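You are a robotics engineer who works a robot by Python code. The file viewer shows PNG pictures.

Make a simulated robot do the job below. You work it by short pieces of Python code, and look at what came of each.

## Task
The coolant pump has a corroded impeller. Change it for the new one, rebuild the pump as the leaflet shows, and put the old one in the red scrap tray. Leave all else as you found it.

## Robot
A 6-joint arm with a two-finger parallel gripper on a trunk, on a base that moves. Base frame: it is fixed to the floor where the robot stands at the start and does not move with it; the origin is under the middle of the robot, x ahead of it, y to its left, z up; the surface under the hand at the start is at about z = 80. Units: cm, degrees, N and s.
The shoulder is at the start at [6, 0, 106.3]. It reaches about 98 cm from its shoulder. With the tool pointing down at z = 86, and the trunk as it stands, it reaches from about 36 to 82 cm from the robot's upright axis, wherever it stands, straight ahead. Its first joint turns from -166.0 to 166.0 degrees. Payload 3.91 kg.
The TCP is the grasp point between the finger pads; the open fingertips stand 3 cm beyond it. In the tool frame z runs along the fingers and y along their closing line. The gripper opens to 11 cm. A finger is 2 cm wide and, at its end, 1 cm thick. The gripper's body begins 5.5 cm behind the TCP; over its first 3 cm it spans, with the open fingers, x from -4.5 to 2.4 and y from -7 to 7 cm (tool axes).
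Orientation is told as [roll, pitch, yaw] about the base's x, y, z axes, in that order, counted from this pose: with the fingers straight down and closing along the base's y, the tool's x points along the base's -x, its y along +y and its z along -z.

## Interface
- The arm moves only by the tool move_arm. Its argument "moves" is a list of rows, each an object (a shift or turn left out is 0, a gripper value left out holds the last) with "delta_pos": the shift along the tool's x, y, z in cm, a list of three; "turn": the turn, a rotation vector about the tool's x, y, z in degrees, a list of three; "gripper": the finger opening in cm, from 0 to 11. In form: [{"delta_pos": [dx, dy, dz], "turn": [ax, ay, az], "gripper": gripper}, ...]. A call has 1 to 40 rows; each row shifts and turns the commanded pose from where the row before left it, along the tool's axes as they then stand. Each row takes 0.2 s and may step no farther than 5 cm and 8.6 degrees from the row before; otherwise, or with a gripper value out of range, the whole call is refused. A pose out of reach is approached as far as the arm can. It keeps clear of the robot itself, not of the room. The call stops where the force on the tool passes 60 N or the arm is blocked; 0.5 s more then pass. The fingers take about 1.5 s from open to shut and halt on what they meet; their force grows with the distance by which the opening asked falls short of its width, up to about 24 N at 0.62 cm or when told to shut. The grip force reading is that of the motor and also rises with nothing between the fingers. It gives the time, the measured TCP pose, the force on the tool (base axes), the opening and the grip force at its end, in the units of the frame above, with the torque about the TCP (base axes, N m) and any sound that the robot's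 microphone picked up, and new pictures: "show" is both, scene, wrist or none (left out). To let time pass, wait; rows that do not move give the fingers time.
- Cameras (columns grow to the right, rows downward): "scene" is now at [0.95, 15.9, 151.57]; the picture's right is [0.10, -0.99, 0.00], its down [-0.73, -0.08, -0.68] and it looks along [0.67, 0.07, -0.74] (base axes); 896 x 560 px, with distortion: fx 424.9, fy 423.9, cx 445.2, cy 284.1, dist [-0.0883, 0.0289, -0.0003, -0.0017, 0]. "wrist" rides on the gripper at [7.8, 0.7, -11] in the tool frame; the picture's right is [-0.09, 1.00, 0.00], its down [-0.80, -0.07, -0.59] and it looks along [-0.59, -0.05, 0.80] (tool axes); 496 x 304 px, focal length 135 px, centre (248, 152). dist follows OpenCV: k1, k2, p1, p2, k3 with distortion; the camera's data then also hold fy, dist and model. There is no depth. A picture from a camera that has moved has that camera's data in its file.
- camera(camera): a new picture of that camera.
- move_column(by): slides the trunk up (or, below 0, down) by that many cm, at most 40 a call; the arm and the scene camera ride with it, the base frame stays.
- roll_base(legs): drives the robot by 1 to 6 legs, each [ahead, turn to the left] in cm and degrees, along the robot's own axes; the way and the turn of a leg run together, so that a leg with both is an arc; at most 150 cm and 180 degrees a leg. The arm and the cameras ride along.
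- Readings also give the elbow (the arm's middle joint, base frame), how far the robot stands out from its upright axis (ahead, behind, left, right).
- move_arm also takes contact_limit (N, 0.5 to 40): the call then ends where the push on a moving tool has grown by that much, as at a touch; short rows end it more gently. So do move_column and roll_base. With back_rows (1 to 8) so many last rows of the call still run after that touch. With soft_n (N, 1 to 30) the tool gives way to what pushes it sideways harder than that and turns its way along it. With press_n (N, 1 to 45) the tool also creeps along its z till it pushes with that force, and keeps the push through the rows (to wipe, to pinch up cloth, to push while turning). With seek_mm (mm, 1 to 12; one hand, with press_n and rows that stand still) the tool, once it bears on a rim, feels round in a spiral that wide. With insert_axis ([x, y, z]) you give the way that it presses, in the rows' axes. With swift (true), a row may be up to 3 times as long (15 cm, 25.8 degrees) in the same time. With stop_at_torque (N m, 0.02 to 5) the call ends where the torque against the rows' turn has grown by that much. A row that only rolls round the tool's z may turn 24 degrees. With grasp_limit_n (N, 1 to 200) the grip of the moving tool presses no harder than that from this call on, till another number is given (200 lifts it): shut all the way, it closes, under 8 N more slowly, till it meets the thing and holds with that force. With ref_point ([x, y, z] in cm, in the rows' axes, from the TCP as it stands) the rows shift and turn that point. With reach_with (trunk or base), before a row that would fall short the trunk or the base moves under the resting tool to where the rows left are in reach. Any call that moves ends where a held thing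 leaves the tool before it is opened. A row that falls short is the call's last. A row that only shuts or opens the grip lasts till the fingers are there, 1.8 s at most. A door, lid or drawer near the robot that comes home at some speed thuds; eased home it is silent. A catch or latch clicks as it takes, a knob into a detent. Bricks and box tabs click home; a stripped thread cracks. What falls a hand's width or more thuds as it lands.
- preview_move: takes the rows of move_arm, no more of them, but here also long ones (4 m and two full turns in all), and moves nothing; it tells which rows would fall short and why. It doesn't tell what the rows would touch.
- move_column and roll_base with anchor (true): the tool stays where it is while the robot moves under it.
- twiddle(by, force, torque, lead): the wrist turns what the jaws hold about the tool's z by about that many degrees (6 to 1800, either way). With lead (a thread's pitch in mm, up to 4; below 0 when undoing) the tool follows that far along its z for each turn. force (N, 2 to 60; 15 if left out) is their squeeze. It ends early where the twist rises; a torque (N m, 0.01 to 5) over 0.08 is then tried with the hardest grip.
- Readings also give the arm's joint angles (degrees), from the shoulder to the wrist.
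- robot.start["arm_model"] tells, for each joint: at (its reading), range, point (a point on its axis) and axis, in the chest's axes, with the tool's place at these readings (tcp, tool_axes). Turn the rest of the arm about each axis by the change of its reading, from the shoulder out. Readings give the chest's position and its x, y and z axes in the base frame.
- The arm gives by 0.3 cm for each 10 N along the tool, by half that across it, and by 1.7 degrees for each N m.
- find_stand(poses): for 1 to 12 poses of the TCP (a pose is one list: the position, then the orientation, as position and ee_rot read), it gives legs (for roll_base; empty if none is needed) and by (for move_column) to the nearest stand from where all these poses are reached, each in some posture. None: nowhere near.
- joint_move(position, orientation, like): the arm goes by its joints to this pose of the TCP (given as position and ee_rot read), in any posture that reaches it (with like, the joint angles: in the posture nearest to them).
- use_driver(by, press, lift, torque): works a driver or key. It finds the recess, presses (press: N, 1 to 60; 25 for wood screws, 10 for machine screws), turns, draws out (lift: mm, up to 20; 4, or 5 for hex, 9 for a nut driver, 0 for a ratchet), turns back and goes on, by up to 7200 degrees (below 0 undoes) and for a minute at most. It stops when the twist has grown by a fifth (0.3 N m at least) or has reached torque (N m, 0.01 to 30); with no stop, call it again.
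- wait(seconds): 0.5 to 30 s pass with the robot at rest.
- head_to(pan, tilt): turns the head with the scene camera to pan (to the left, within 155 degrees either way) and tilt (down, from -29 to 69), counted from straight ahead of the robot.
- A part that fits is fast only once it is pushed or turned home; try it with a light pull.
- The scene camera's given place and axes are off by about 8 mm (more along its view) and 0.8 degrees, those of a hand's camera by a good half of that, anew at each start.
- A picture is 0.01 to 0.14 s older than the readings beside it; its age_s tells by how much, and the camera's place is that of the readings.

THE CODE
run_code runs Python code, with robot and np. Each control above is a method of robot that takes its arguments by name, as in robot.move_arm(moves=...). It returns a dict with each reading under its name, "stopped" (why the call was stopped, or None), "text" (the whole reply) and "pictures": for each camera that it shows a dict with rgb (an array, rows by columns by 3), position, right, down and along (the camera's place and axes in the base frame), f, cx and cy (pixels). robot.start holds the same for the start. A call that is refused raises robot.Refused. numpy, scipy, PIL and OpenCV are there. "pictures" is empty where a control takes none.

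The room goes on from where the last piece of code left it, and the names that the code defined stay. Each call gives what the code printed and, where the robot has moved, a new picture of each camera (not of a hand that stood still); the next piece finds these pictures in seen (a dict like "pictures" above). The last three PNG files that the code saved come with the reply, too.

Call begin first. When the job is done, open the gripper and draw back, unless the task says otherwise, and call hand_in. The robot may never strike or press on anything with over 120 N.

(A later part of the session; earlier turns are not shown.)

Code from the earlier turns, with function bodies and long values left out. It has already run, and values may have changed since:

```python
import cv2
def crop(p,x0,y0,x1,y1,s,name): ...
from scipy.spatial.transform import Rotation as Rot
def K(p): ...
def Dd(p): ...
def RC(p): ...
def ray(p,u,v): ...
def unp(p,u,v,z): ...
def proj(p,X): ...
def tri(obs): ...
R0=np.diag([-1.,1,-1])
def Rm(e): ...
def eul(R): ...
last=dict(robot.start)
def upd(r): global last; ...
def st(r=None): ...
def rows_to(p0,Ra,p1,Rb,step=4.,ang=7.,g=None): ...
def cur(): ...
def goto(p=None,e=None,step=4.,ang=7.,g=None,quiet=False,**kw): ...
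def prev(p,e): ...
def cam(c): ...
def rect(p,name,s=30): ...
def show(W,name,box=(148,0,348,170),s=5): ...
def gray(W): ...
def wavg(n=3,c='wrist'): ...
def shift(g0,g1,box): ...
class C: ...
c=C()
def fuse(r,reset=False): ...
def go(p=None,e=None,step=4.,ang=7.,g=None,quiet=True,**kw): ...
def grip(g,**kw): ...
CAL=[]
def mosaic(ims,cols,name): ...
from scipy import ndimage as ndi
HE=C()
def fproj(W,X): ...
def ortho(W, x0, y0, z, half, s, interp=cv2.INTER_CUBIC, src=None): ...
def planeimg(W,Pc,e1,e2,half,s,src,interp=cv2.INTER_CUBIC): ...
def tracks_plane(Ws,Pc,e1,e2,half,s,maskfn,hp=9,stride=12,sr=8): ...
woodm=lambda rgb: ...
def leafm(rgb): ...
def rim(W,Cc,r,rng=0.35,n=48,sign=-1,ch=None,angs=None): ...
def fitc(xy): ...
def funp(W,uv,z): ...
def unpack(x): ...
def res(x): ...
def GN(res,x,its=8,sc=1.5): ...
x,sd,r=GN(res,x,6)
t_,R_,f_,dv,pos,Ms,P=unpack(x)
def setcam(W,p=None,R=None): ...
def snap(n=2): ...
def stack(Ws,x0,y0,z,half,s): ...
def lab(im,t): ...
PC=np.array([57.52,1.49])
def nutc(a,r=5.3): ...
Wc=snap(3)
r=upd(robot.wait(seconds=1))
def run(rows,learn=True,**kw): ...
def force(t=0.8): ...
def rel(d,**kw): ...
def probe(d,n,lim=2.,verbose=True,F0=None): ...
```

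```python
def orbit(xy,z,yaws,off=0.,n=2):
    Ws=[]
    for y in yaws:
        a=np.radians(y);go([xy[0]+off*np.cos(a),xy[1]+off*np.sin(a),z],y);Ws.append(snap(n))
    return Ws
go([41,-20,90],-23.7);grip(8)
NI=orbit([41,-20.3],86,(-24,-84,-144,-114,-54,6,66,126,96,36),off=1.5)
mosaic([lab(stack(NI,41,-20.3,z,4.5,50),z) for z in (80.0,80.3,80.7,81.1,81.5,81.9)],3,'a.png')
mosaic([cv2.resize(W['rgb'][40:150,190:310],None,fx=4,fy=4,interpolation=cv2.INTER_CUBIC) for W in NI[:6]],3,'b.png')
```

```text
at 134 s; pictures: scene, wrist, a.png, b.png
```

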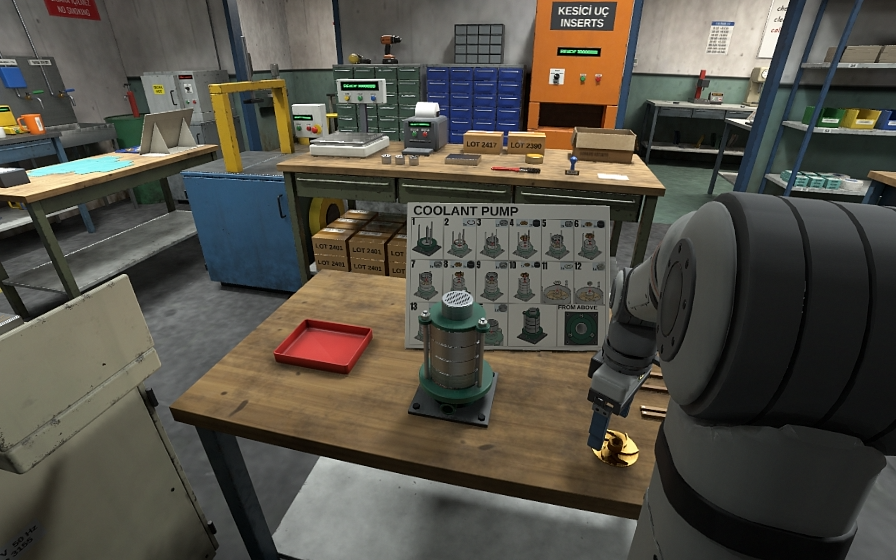

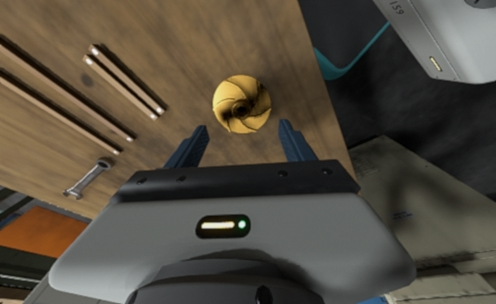

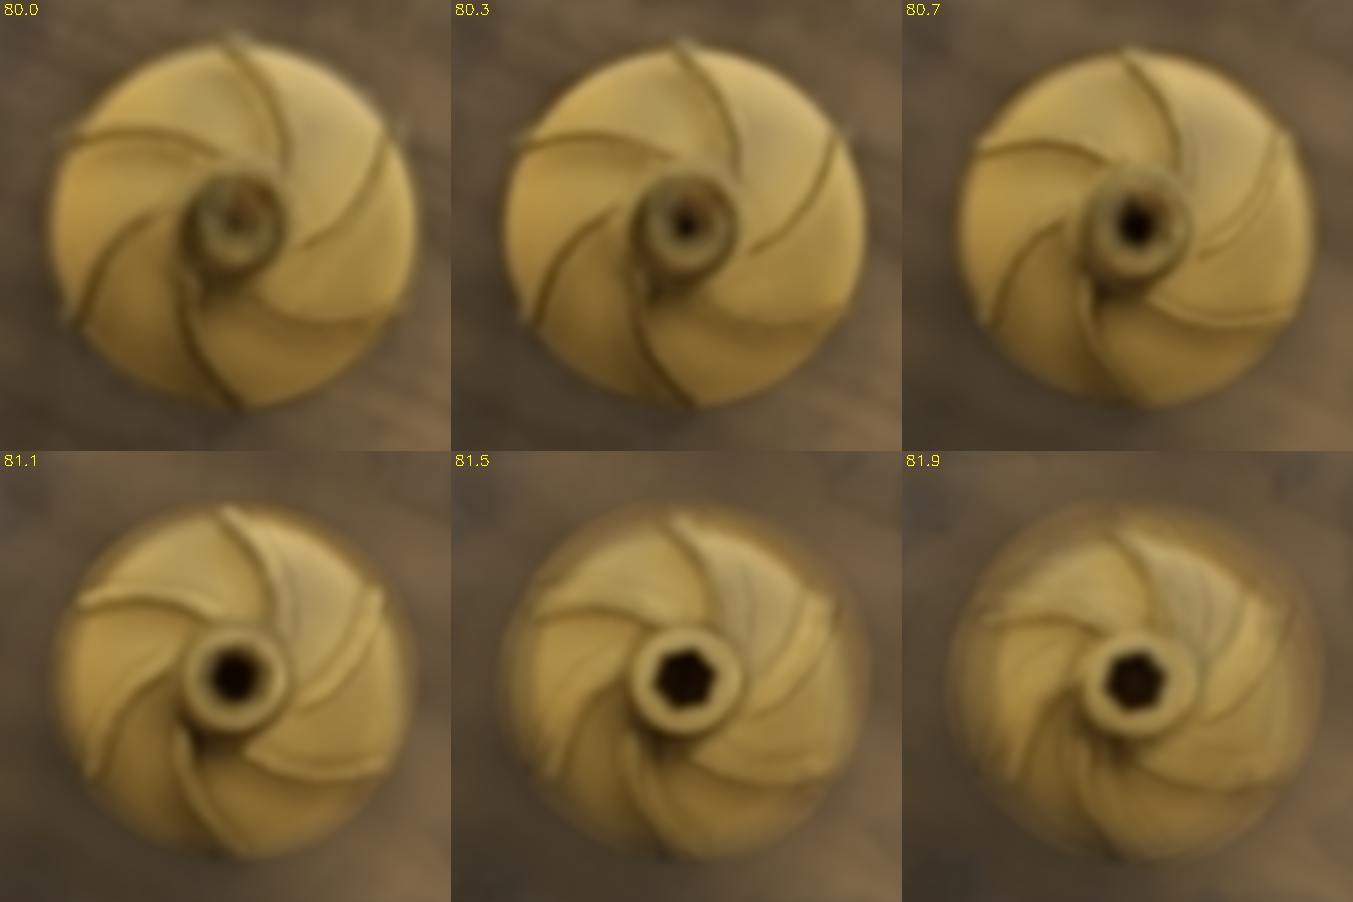

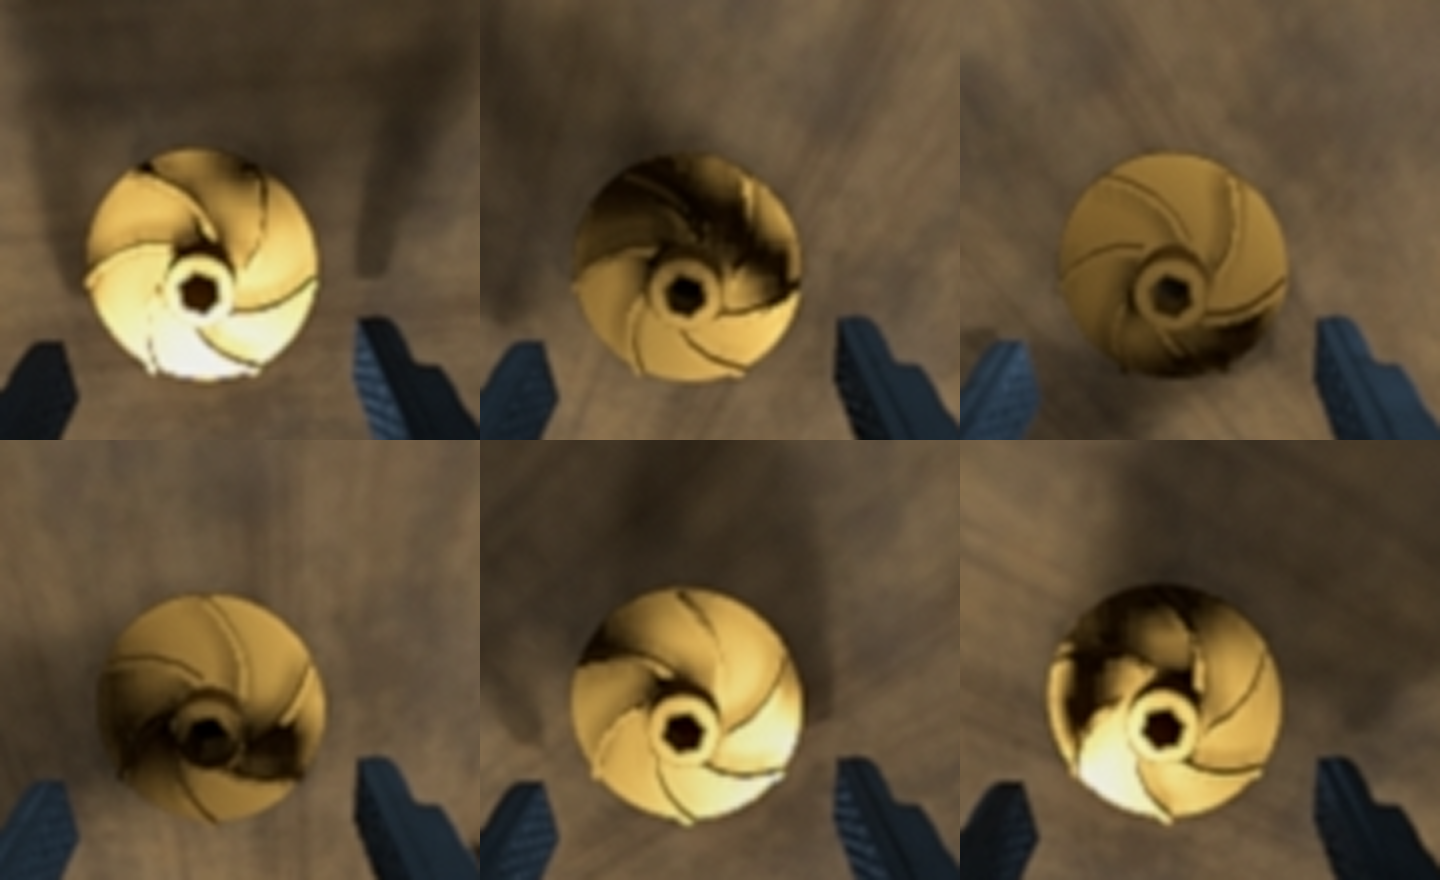

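```python
Y0=-23.7
go([41,-20,106],Y0);go([*PC,106],Y0,g=6.2);go([*PC,103]);go([*PC,101.1],step=0.5,contact_limit=4,quiet=False)
W=snap();show(W,'a.png',(178,60,318,170),7)
print(force())
grip(0,grasp_limit_n=15);st();print(force())
L=probe([0,0,0.1],8,6,F0=np.zeros(3))
```

```text
t 140.0 pos [57.59, 1.42, 101.06] rot [0.0, 0.1, -23.8] F [0.6, -1.2, 0.0] T [0.01, -0.02, -0.01] open 6.24 gf 0.0 stop None
[0.27 0.2  0.13]
t 142.5 pos [57.41, 1.52, 100.84] rot [0.0, 0.1, -23.8] F [-0.5, -0.1, -0.2] T [0.01, 0.0, 0.0] open 4.95 gf 13.5 stop None
[-0.13  0.11  0.69]
[ 57.525   1.485 101.197] [-0.95 -0.34 -2.07] [57.41, 1.52, 100.84] 4.94
[ 57.525   1.485 101.297] [ 0.13  0.12 -0.63] [57.56, 1.53, 101.22] 4.94
[ 57.525   1.485 101.397] [ 0.03 -0.07 -0.58] [57.61, 1.41, 101.25] 4.94
[ 57.525   1.485 101.497] [-0.35  0.19 -0.12] [57.51, 1.56, 101.58] 4.94
[ 57.525   1.485 101.597] [-0.35  0.19 -0.8 ] [57.51, 1.56, 101.64] 4.94
[ 57.525   1.485 101.697] [-0.48 -0.37 -0.51] [57.49, 1.52, 101.63] 4.94
[ 57.525   1.485 101.797] [ 0.19 -0.34 -0.35] [57.49, 1.47, 101.7] 4.94
[ 57.525   1.485 101.897] [-0.16  0.07 -0.11] [57.54, 1.5, 101.79] 4.94
at 153 s; pictures: scene, wrist, a.png
```

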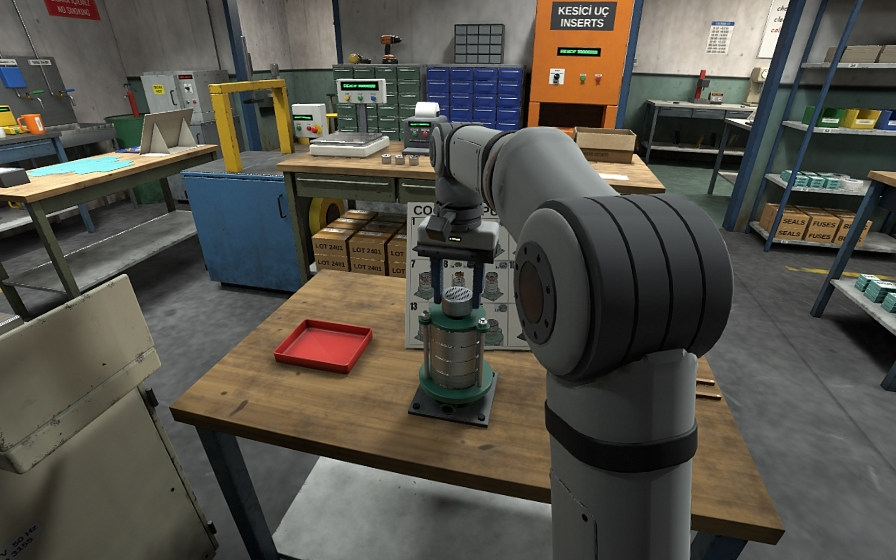

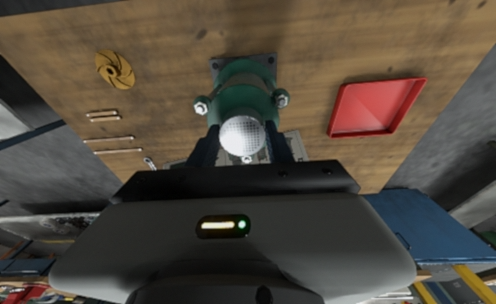

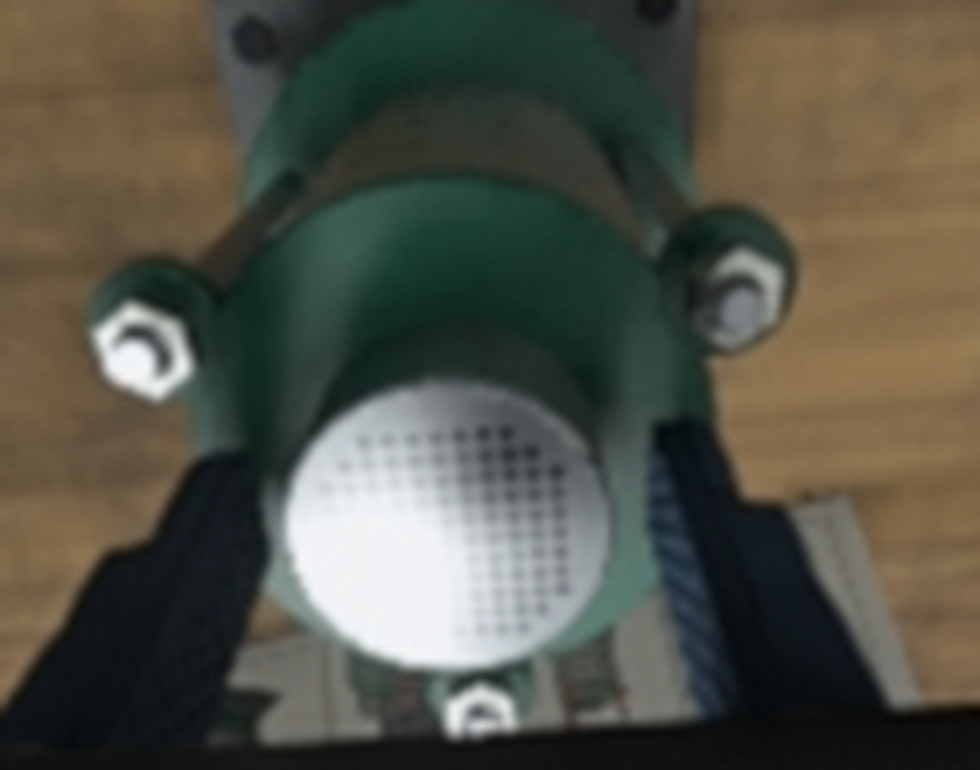

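```python
def T(u,v):
    a=np.radians(Y0);return np.array([u*np.cos(a)-v*np.sin(a),u*np.sin(a)+v*np.cos(a)])
def savestate():
    pass
go([*PC,104],step=0.3,contact_limit=5);go([*PC,107]);st()
SP=T(43,-18)
go([*SP,107]);go([*SP,87])
W=snap();show(W,'a.png',(148,40,348,170),5)
r=go([*SP,83.3],step=0.15,contact_limit=2.5);print(force(),c.p)
```

```text
t 155.4 pos [57.39, 1.38, 107.02] rot [0.1, 0.1, -23.8] F [0.0, 0.4, 0.3] T [0.02, 0.03, 0.05] open 4.94 gf 13.5 stop None
t 165.1 pos [32.11, -33.78, 83.8] rot [0.0, 0.1, -23.8] F [-0.3, -0.2, 1.1] T [-0.01, 0.03, -0.01] open 4.94 gf 13.7 stop stopped in row 23: the force on the tool changed by as much as was asked; the commanded pose now lies on the row's line, as far along as the tool got
[-0.24 -0.04  0.94] [ 32.14  -33.768  83.8  ]
at 166 s; pictures: scene, wrist, a.png
```

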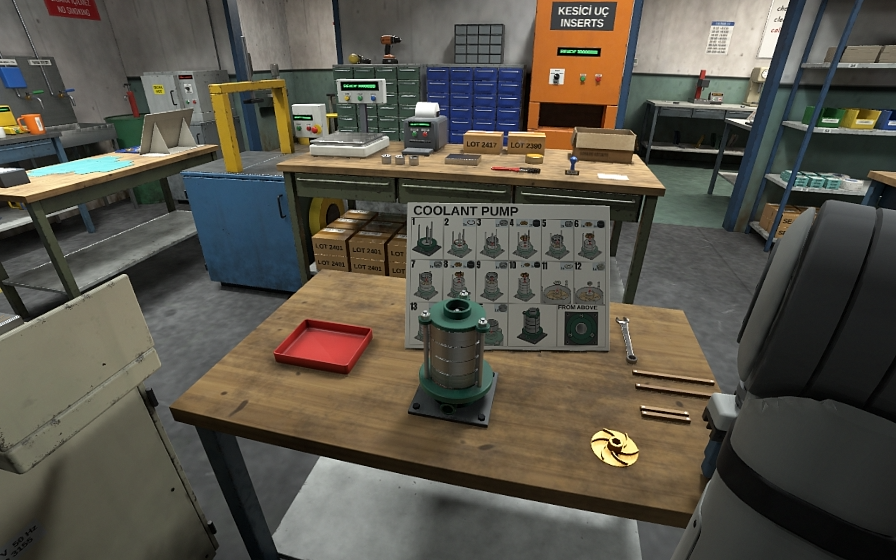

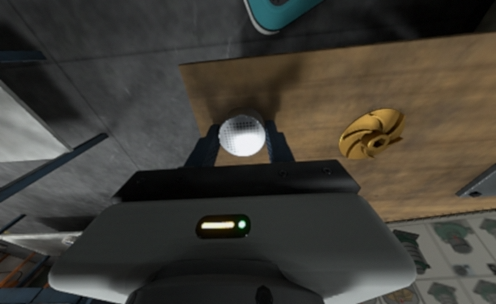

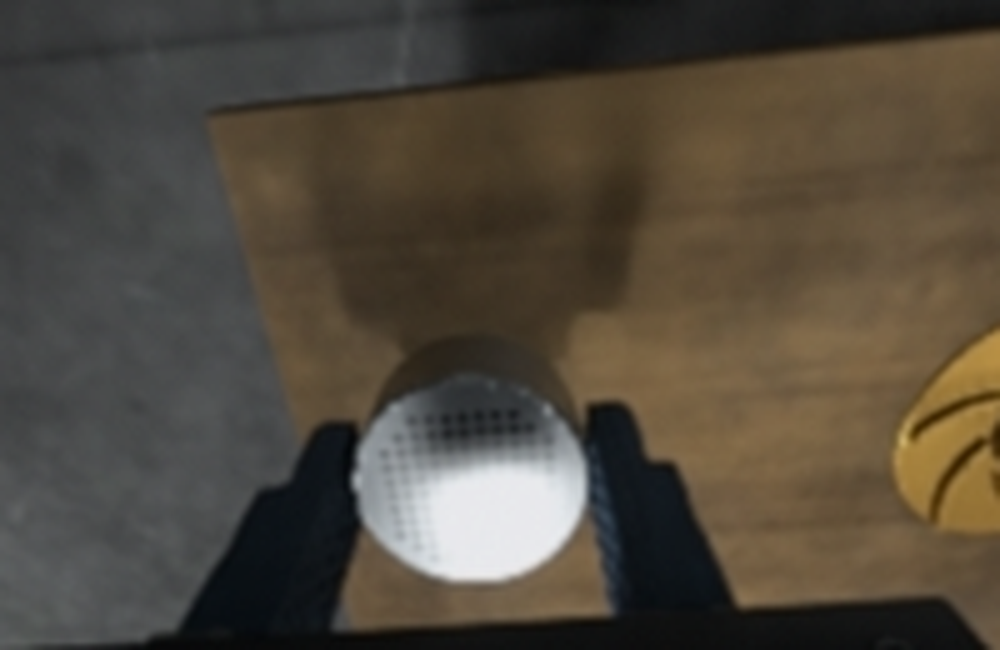

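```python
grip(6.5);go([*SP,88],step=1);Wsp=snap();go([*SP,106]);go([*PC,106]);grip(11)
V1=orbit(PC,102.8,(-24,-84,-144,-114,-54,6,66,126,156,96,36),off=1.0)
mosaic([lab(stack(V1,*PC,z,7.5,30),z) for z in (99.0,98.7,98.4,97.85,97.2,95.5)],3,'a.png')
ANG=[-23.7,96.3,216.3]
mosaic([lab(stack(V1,*nutc(a,5.2),z,1.4,60),z) for a in ANG for z in (98.8,98.6,98.4,98.2,98,97.8,97.6,97.2)],8,'b.png')
```

```text
at 200 s; pictures: scene, wrist, a.png, b.png
```

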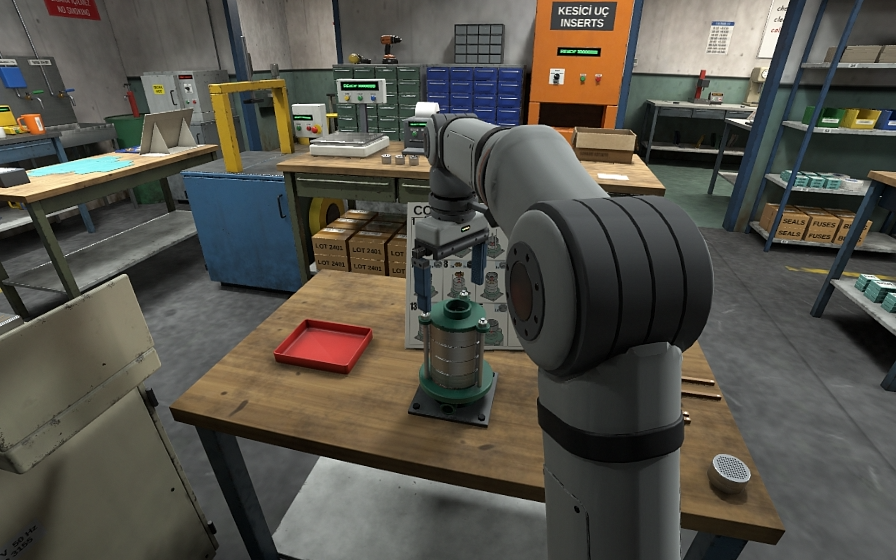

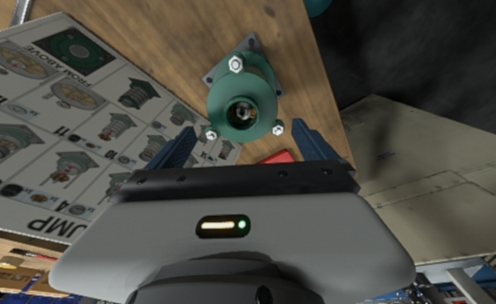

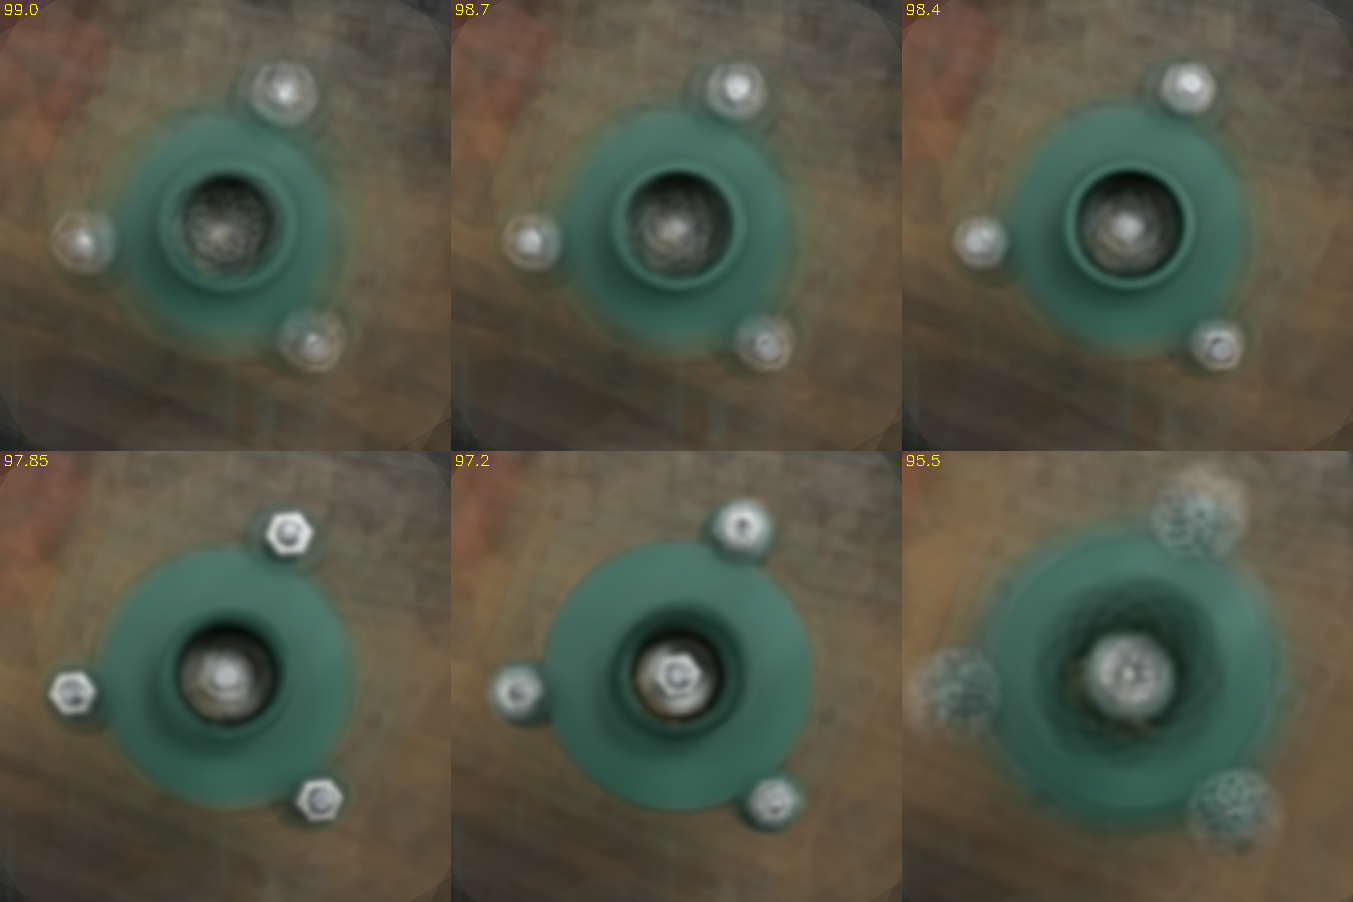

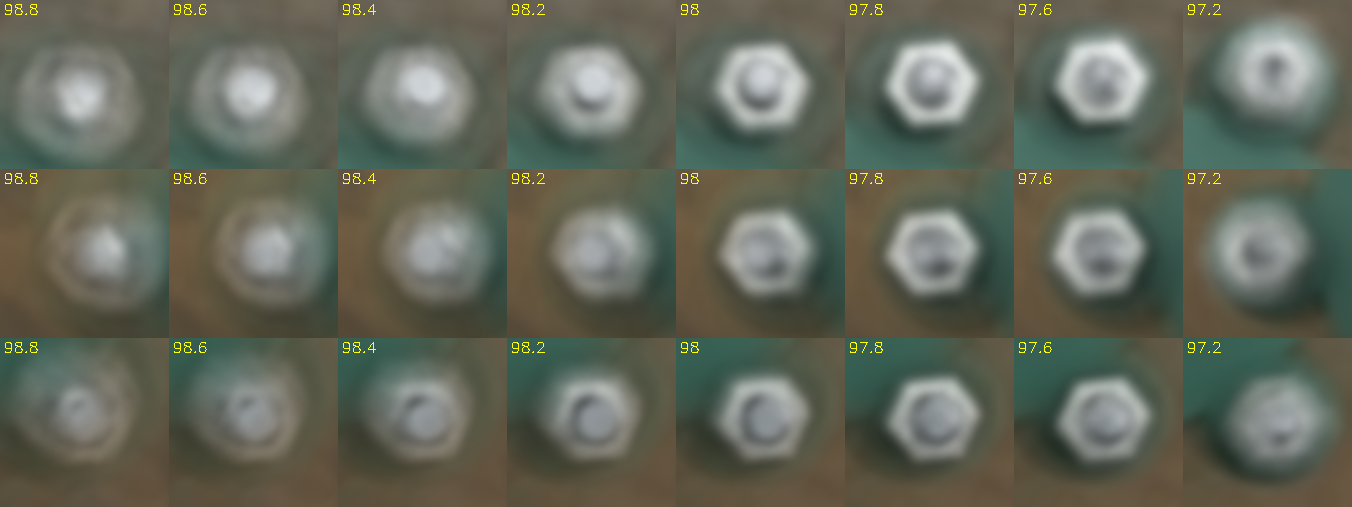

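```python
def fithex(Ws,xy,z,af,sign=-1,ch=lambda f:f[...,0],a0=None):
    s=60;half=af*1.1
    im=np.mean([ortho(W,*xy,z,half,s,src=ch(W['flt']).astype(np.float32)) for W in Ws],0);n=im.shape[0]//2
    gi,gj=np.gradient(cv2.GaussianBlur(im,(0,0),1.5));gx,gy=-gi,-gj
    def sc(q):
        tot=0
        for k in range(6):
            a=np.radians(q[2]+60*k);nn=np.array([np.cos(a),np.sin(a)]);tt=np.array([-nn[1],nn[0]])
            P=q[:2]+nn*q[3]/2+np.linspace(-1,1,9)[:,None]*tt*q[3]*0.23
            ij=[n-P[:,0]*s,n-P[:,1]*s]
            tot+=np.sum(ndi.map_coordinates(gx,ij,order=1)*nn[0]+ndi.map_coordinates(gy,ij,order=1)*nn[1])
        return -sign*tot/54
    from scipy.optimize import minimize
    best=min((minimize(sc,[0,0,a,af],method='Nelder-Mead',options=dict(initial_simplex=np.array([0,0,a,af])+np.vstack([np.zeros(4),np.diag([.05,.05,5,.05])]),xatol=1e-3,fatol=1e-4)) for a in ((0,15,30,45) if a0 is None else [a0])),key=lambda r:r.fun)
    q=best.x;return np.array([xy[0]+q[0],xy[1]+q[1],q[2]%60,q[3],-best.fun])
for Ws in (CAL,V1):
    for z in (97.7,97.8,97.9):
        Q=np.array([fithex(Ws,nutc(a,5.2),z,1.33) for a in ANG]);print(z,Q.round(2).tolist(),Q[:,:2].mean(0))
```

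```text
97.7 [[62.31, -0.59, 6.09, 1.37, 7.71], [56.96, 6.67, 5.92, 1.35, 6.99], [53.37, -1.6, 6.2, 1.34, 7.69]] [57.548  1.494]
97.8 [[62.29, -0.59, 6.09, 1.37, 7.84], [56.95, 6.66, 5.91, 1.34, 6.96], [53.37, -1.59, 6.22, 1.34, 7.6]] [57.535  1.495]
97.9 [[62.26, -0.58, 6.07, 1.37, 7.54], [56.94, 6.64, 5.89, 1.34, 6.6], [53.37, -1.57, 6.34, 1.33, 7.16]] [57.524  1.497]
97.7 [[62.31, -0.65, 6.4, 1.34, 9.38], [56.97, 6.62, 6.02, 1.33, 7.74], [53.39, -1.67, 6.36, 1.33, 7.77]] [57.557  1.433]
97.8 [[62.3, -0.64, 6.12, 1.34, 9.48], [56.97, 6.6, 5.86, 1.33, 7.66], [53.39, -1.67, 6.81, 1.33, 7.57]] [57.552  1.43 ]
97.9 [[62.28, -0.64, 5.46, 1.34, 8.89], [56.97, 6.58, 5.99, 1.33, 7.05], [53.4, -1.67, 6.62, 1.32, 6.95]] [57.547  1.426]
at 200 s; pictures: none, as the robot has not moved
```

```python
PC=np.array([57.54,1.46]);ANG=[-23.8,96.2,216.2];NP=[nutc(a,5.2) for a in ANG];Y0=-23.8
go([*NP[0],103],Y0);grip(2.4);go([*NP[0],101.6]);go([*NP[0],100.33],step=0.2,contact_limit=3,quiet=False)
W=snap();show(W,'a.png',(208,90,278,160),12)
grip(0,grasp_limit_n=200);st();print(force())
for i in range(4):
    r=run([dict(turn=[0,0,-3])],learn=False);F=force(0.5);print(F,last['wrist_torque'],last['ee_rot'],last['opening'])
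    if abs(last['wrist_torque'][2])>0.5:break
W=snap();show(W,'b.png',(208,90,278,160),12)
```

```text
t 207.8 pos [62.25, -0.57, 100.47] rot [-0.1, 0.0, -23.8] F [-0.6, 0.8, 0.0] T [-0.04, 0.04, -0.02] open 2.44 gf 0.0 stop None
t 209.1 pos [62.3, -0.58, 100.42] rot [-0.1, 0.0, -23.8] F [2.8, -1.1, 0.8] T [0.01, -0.02, 0.04] open 1.22 gf 23.6 stop None
[ 2.6  -0.25  1.05]
[ 3.16 -0.52  1.07] [0.01, -0.02, -0.08] [0.0, -0.1, -21.0] 1.22
[ 3.6  -0.42  0.87] [-0.03, -0.1, -0.07] [0.1, -0.4, -18.1] 1.25
[ 2.9  -0.37  1.15] [0.03, -0.11, -0.01] [0.1, -0.2, -14.8] 1.25
[ 3.05 -0.55  0.97] [0.1, -0.01, -0.05] [0.0, 0.0, -11.9] 1.25
at 214 s; pictures: scene, wrist, a.png, b.png
```

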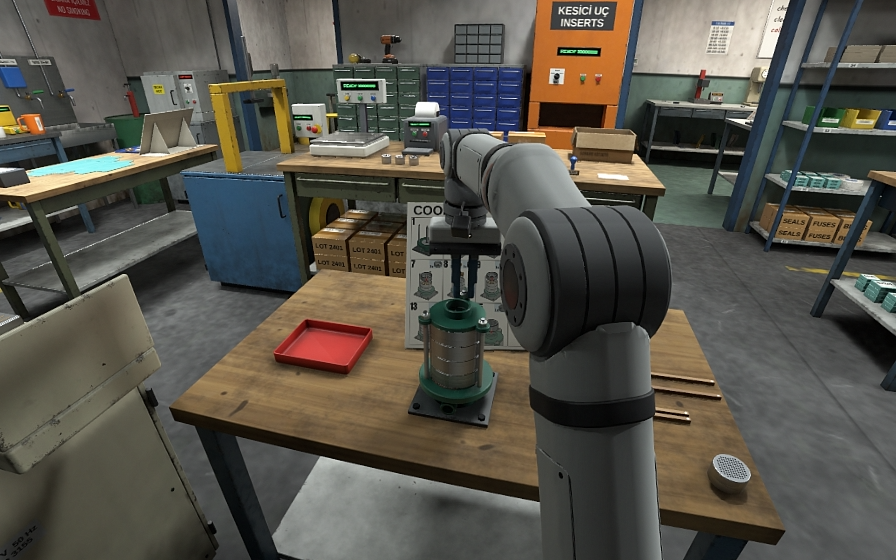

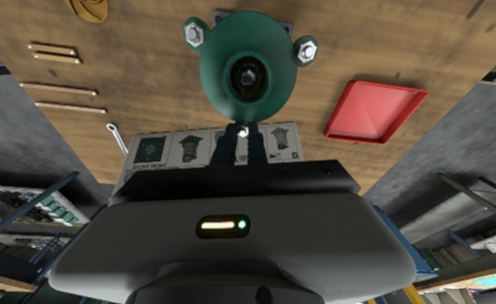

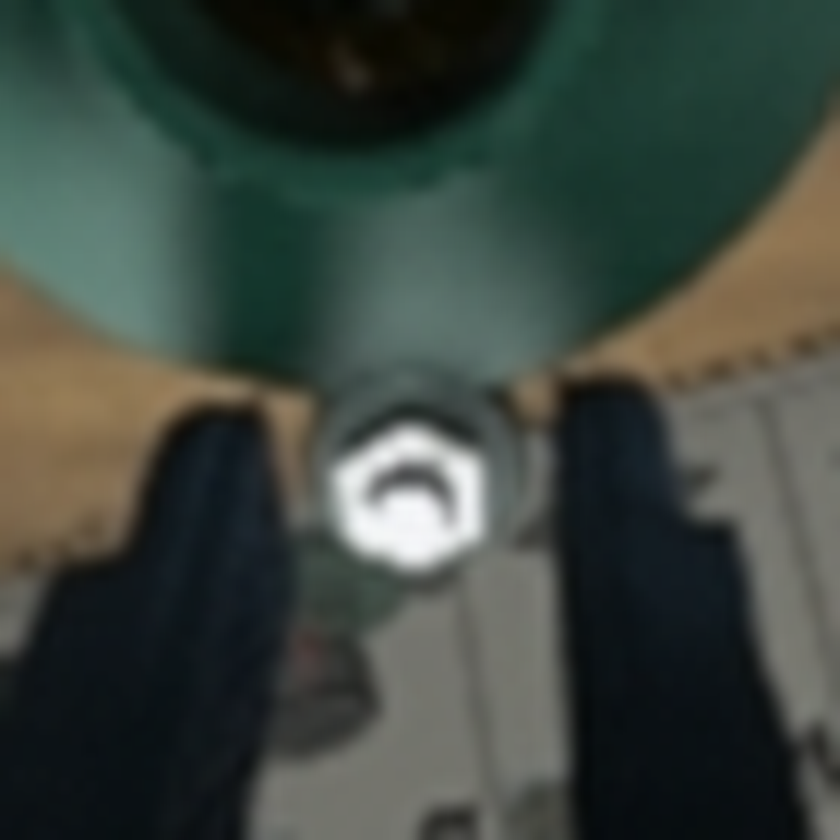

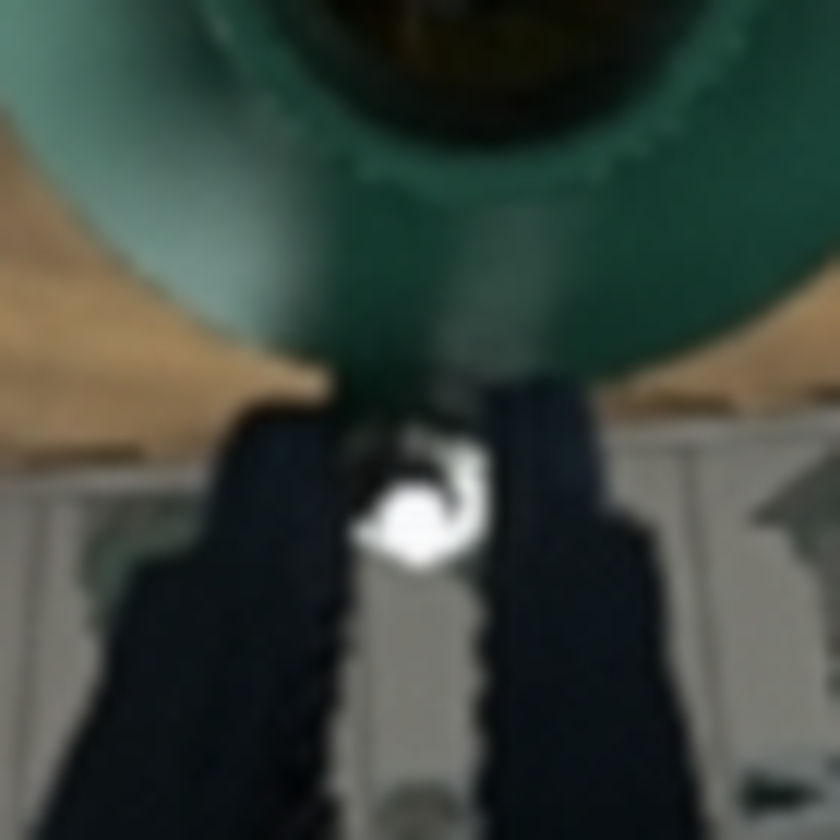

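```python
r=robot.twiddle(by=-720,force=15,lead=-1.25);fuse(r,True);print(r['text'])
W=snap();show(W,'a.png',(208,90,278,160),12)
```

```text
clock: 269.6
position: [62.34, -0.76, 100.57]
ee_rot: [0.7, 0.1, -12.1]
wrist_force: [0.2, -0.7, -0.5]
mean force: [-0.07, 0.22, -0.04]
wrist_torque: [0.03, 0.01, 0.03]
opening: 2.15
grip_force: 0.0
joint angles: [1.0, 23.1, 0.0, 70.3, 0.8, 86.6, 11.1]
elbow: [25.39, -0.18, 119.48]
trunk travel left (down, up): [-26.7, 34.3]
robot x, y, heading: [-0.04, -0.12, 0.2]
stands out: [67.1, 26.0, 26.3, 26.3]
chest position: [0.06, 0.05, 84.25]
chest axes: [[1.0, 0.0, -0.0002], [0.0, 1.0, 0.0], [0.0002, 0.0, 1.0]]
head pan, tilt: [-10.1, 28.0]
fingers rolled: -720.0
strokes: 6
at 270 s; pictures: scene, wrist, a.png
```

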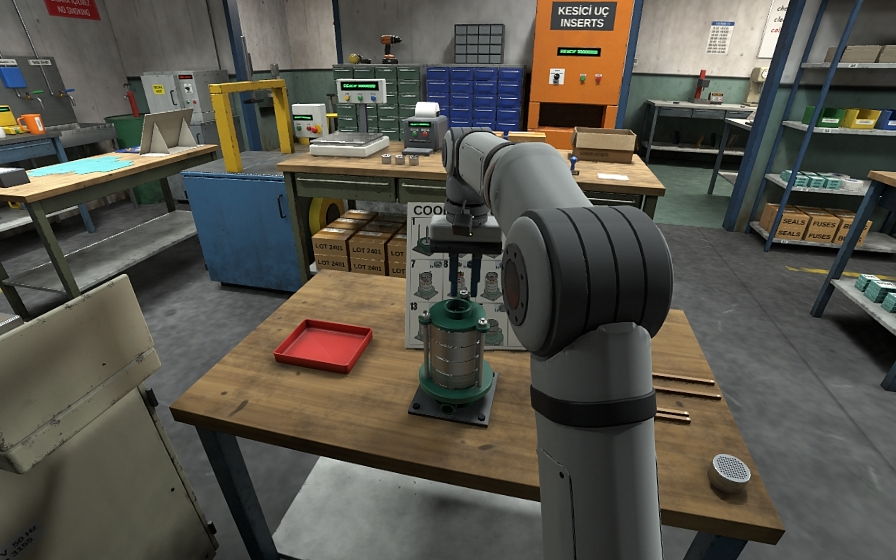

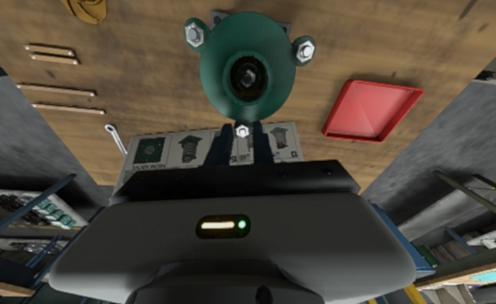

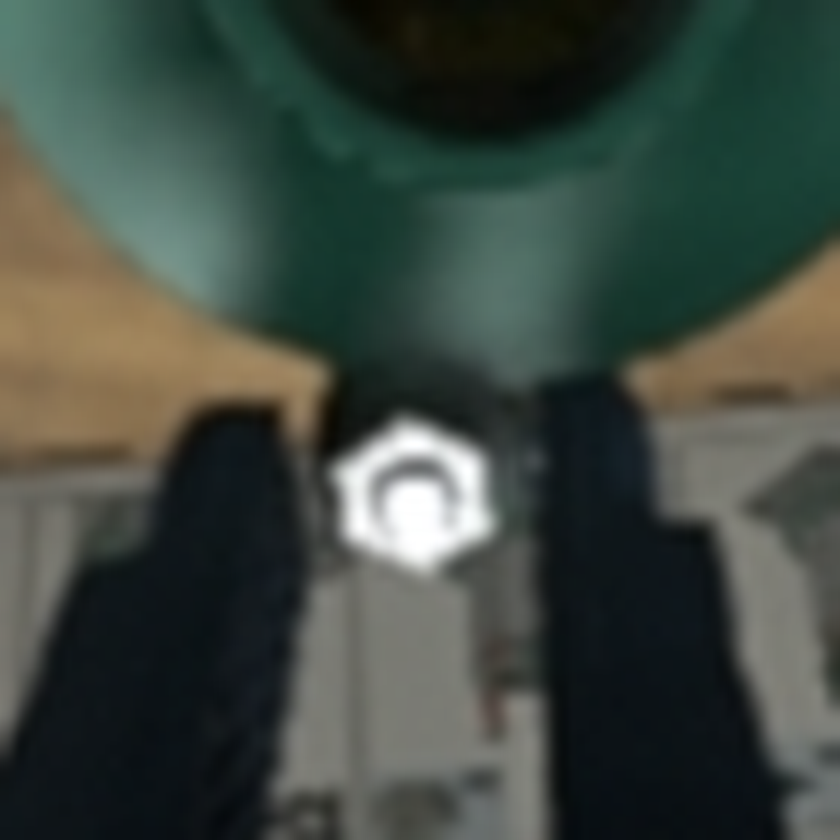

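```python
go([*NP[0],100.58],-12,quiet=False)
r=robot.twiddle(by=-1800,force=15,lead=-1.25);fuse(r,True);st();print(r['text'].split('head pan')[1])
W=snap();show(W,'a.png',(208,90,278,160),12)
```

```text
t 270.7 pos [62.25, -0.66, 100.56] rot [0.3, 0.2, -12.1] F [0.0, 0.9, 0.0] T [0.0, 0.02, 0.03] open 2.15 gf 0.0 stop None
t 325.4 pos [62.4, -0.47, 101.47] rot [0.1, -0.1, 147.9] F [0.0, -0.4, -0.6] T [-0.01, 0.01, 0.0] open 1.28 gf 12.5 stop it has come off its thread and is still held
, tilt: [-10.1, 28.0]
fingers rolled: -880.0
strokes: 6
stopped: it has come off its thread and is still held
at 326 s; pictures: scene, wrist, a.png
```

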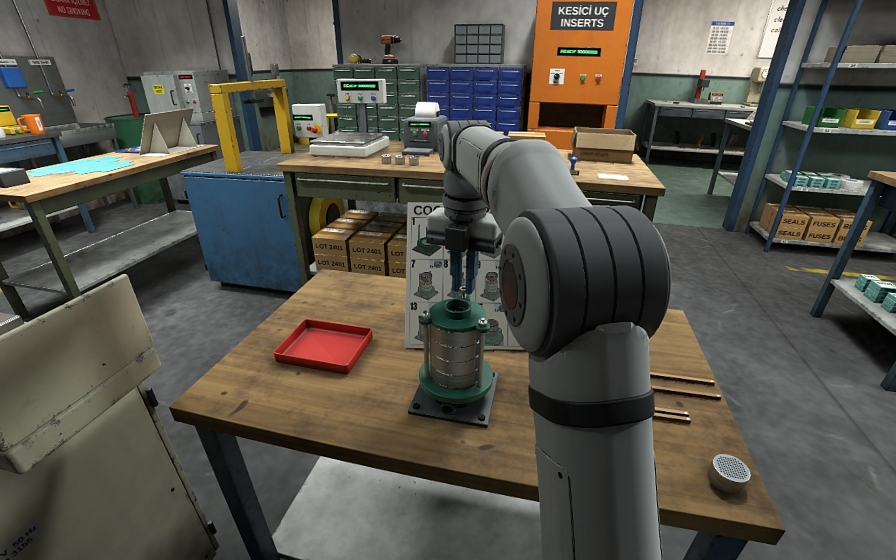

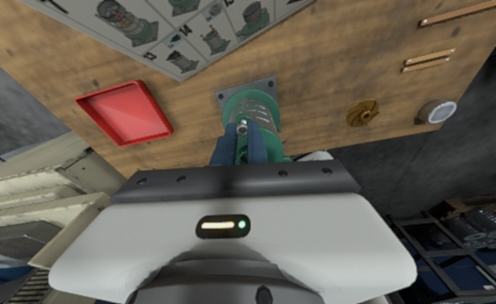

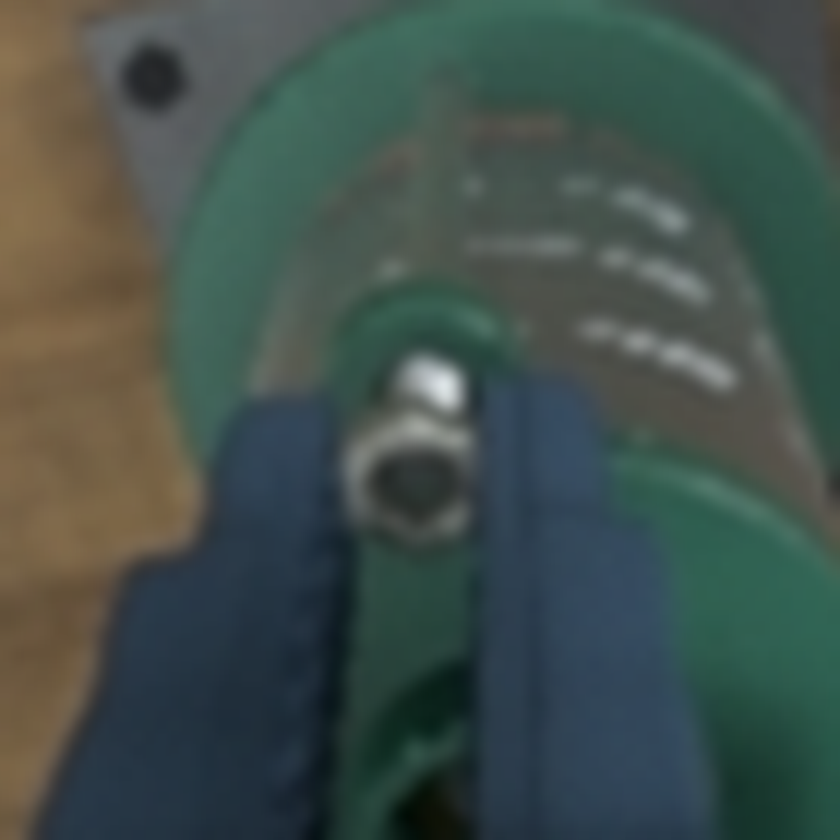

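```python
def toolcam(W):
    V=dict(W);return setcam(V,np.zeros(3),R0)   # base-like frame at the TCP: x ahead, y left, z up
def onaxis(u,v):
    V=toolcam(W);d=ray(V,u,v);o=V['position'];t=-o[0]/d[0];return o+t*d
print(onaxis(208+412/12-.5,90+475/12-.5),onaxis(208+415/12-.5,90+497/12-.5),onaxis(208+410/12-.5,90+495/12-.5))
go([*c.p[:2],104.5],step=0.5,contact_limit=4);go([*NP[0],104.5],Y0,ang=8)
NS=[T(60,11),T(60,6),T(60,1)]
go([*NS[0],104.5]);go([*NS[0],85]);go([*NS[0],84.3])
W=snap();show(W,'a.png',(208,90,278,160),12)
r=go([*NS[0],82.8],step=0.1,contact_limit=2);print(force(),c.p)
W=snap();show(W,'b.png',(208,90,278,160),12)
```

```text
[ 0.    -0.071 -3.066] [ 0.    -0.025 -2.608] [ 0.    -0.074 -2.656]
t 339.9 pos [59.29, -14.15, 83.24] rot [-0.1, 0.0, -23.4] F [-0.6, 0.0, 0.3] T [0.0, 0.0, 0.01] open 1.23 gf 24.1 stop stopped in row 14: the force on the tool changed by as much as was asked; the commanded pose now lies on the row's line, as far along as the tool got
[-0.1   0.2   1.05] [ 59.325 -14.153  83.241]
at 341 s; pictures: scene, wrist, a.png, b.png
```

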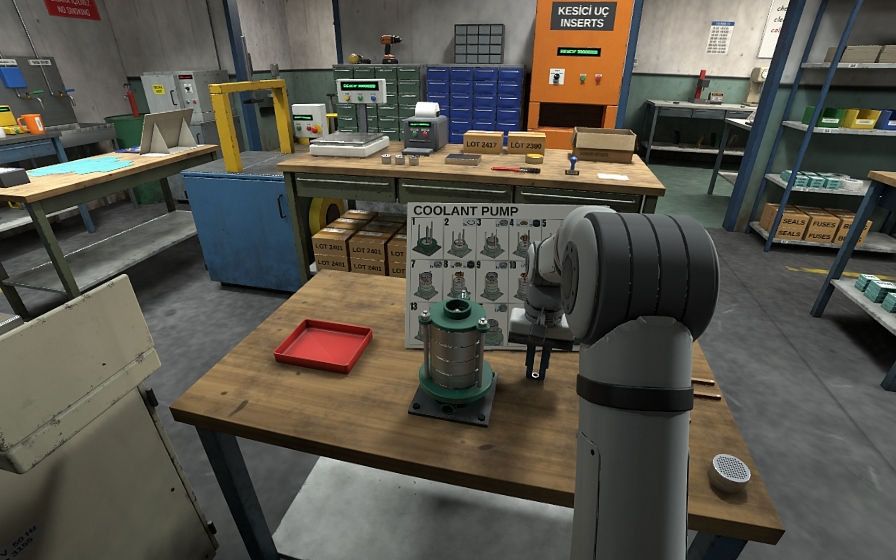

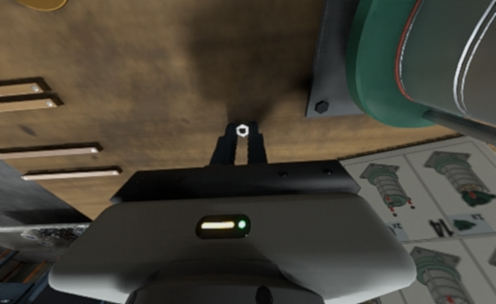

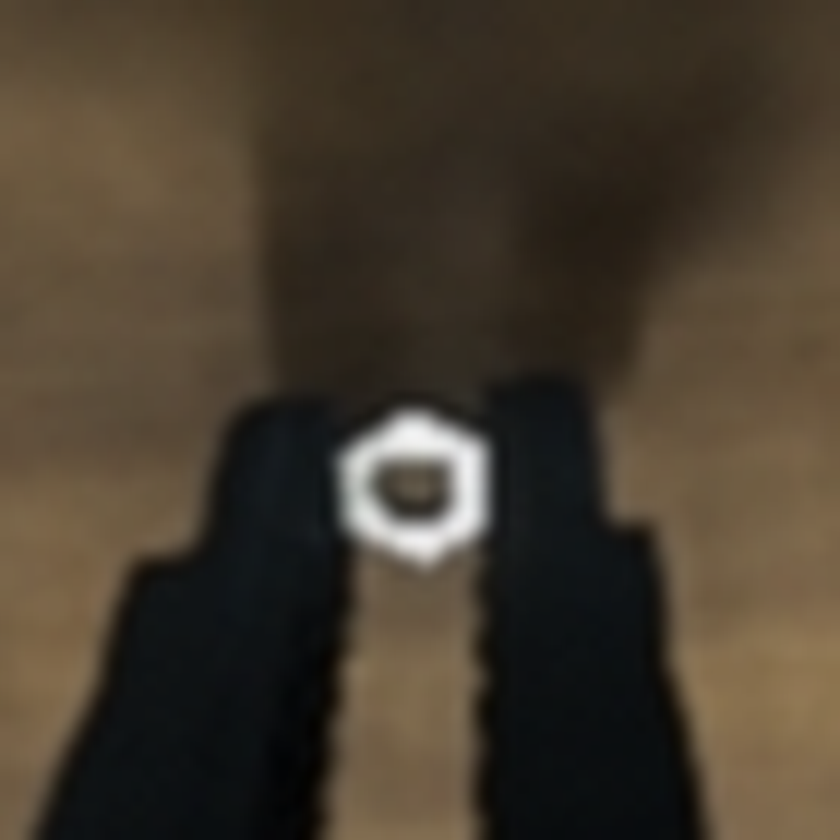

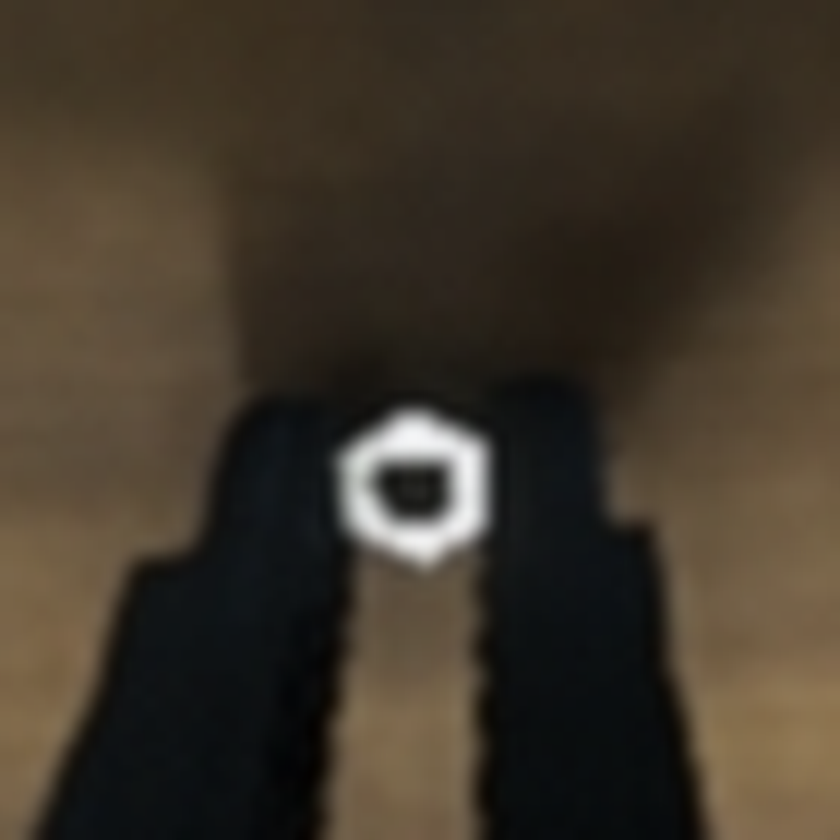

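```python
grip(2.4);go([*NS[0],85.5],step=0.7);WN=[snap()];show(WN[0],'a.png',(208,70,278,140),8)
def undo_nut(xy,yaw,z):
    go([*c.p[:2],104.5]);go([*xy,104.5],yaw,g=2.4);go([*xy,z+1.4]);r=go([*xy,z],step=0.2,contact_limit=3,quiet=False)
    if r['stopped']: return False
    grip(0,grasp_limit_n=200);st()
    for i in range(3):
        r=run([dict(turn=[0,0,-3])],learn=False);F=force(0.5);print(F,last['wrist_torque'],last['ee_rot'],last['opening'])
        if abs(last['wrist_torque'][2])>0.4: return False
    r=robot.twiddle(by=-1080,force=15,lead=-1.25);fuse(r,True);st();print(r['text'].split('head pan')[1])
    return True
ok=undo_nut(NP[1],Y0,100.33)
W=snap();show(W,'b.png',(208,90,278,160),12)
```

```text
t 349.5 pos [57.02, 6.67, 100.37] rot [0.1, -0.1, -23.8] F [-0.2, -0.6, 0.5] T [0.03, 0.0, 0.03] open 2.42 gf 0.0 stop None
t 350.3 pos [56.91, 6.67, 100.37] rot [0.2, 0.0, -23.8] F [0.4, 1.7, 1.7] T [0.09, 0.0, -0.01] open 1.21 gf 24.4 stop None
[-0.55  0.02  0.64] [-0.04, 0.04, -0.02] [0.3, 0.1, -21.1] 1.21
[-0.04  0.15  0.57] [-0.07, 0.05, -0.04] [0.2, 0.1, -18.2] 1.21
[-0.33 -0.37  0.71] [-0.04, 0.05, 0.02] [0.2, 0.1, -15.1] 1.21
t 422.3 pos [56.95, 6.77, 100.75] rot [0.8, -0.5, 154.8] F [-0.3, 0.2, 0.1] T [0.0, 0.02, 0.01] open 2.16 gf 0.0 stop None
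, tilt: [-10.1, 28.0]
fingers rolled: -1070.0
strokes: 7
at 423 s; pictures: scene, wrist, a.png, b.png
```

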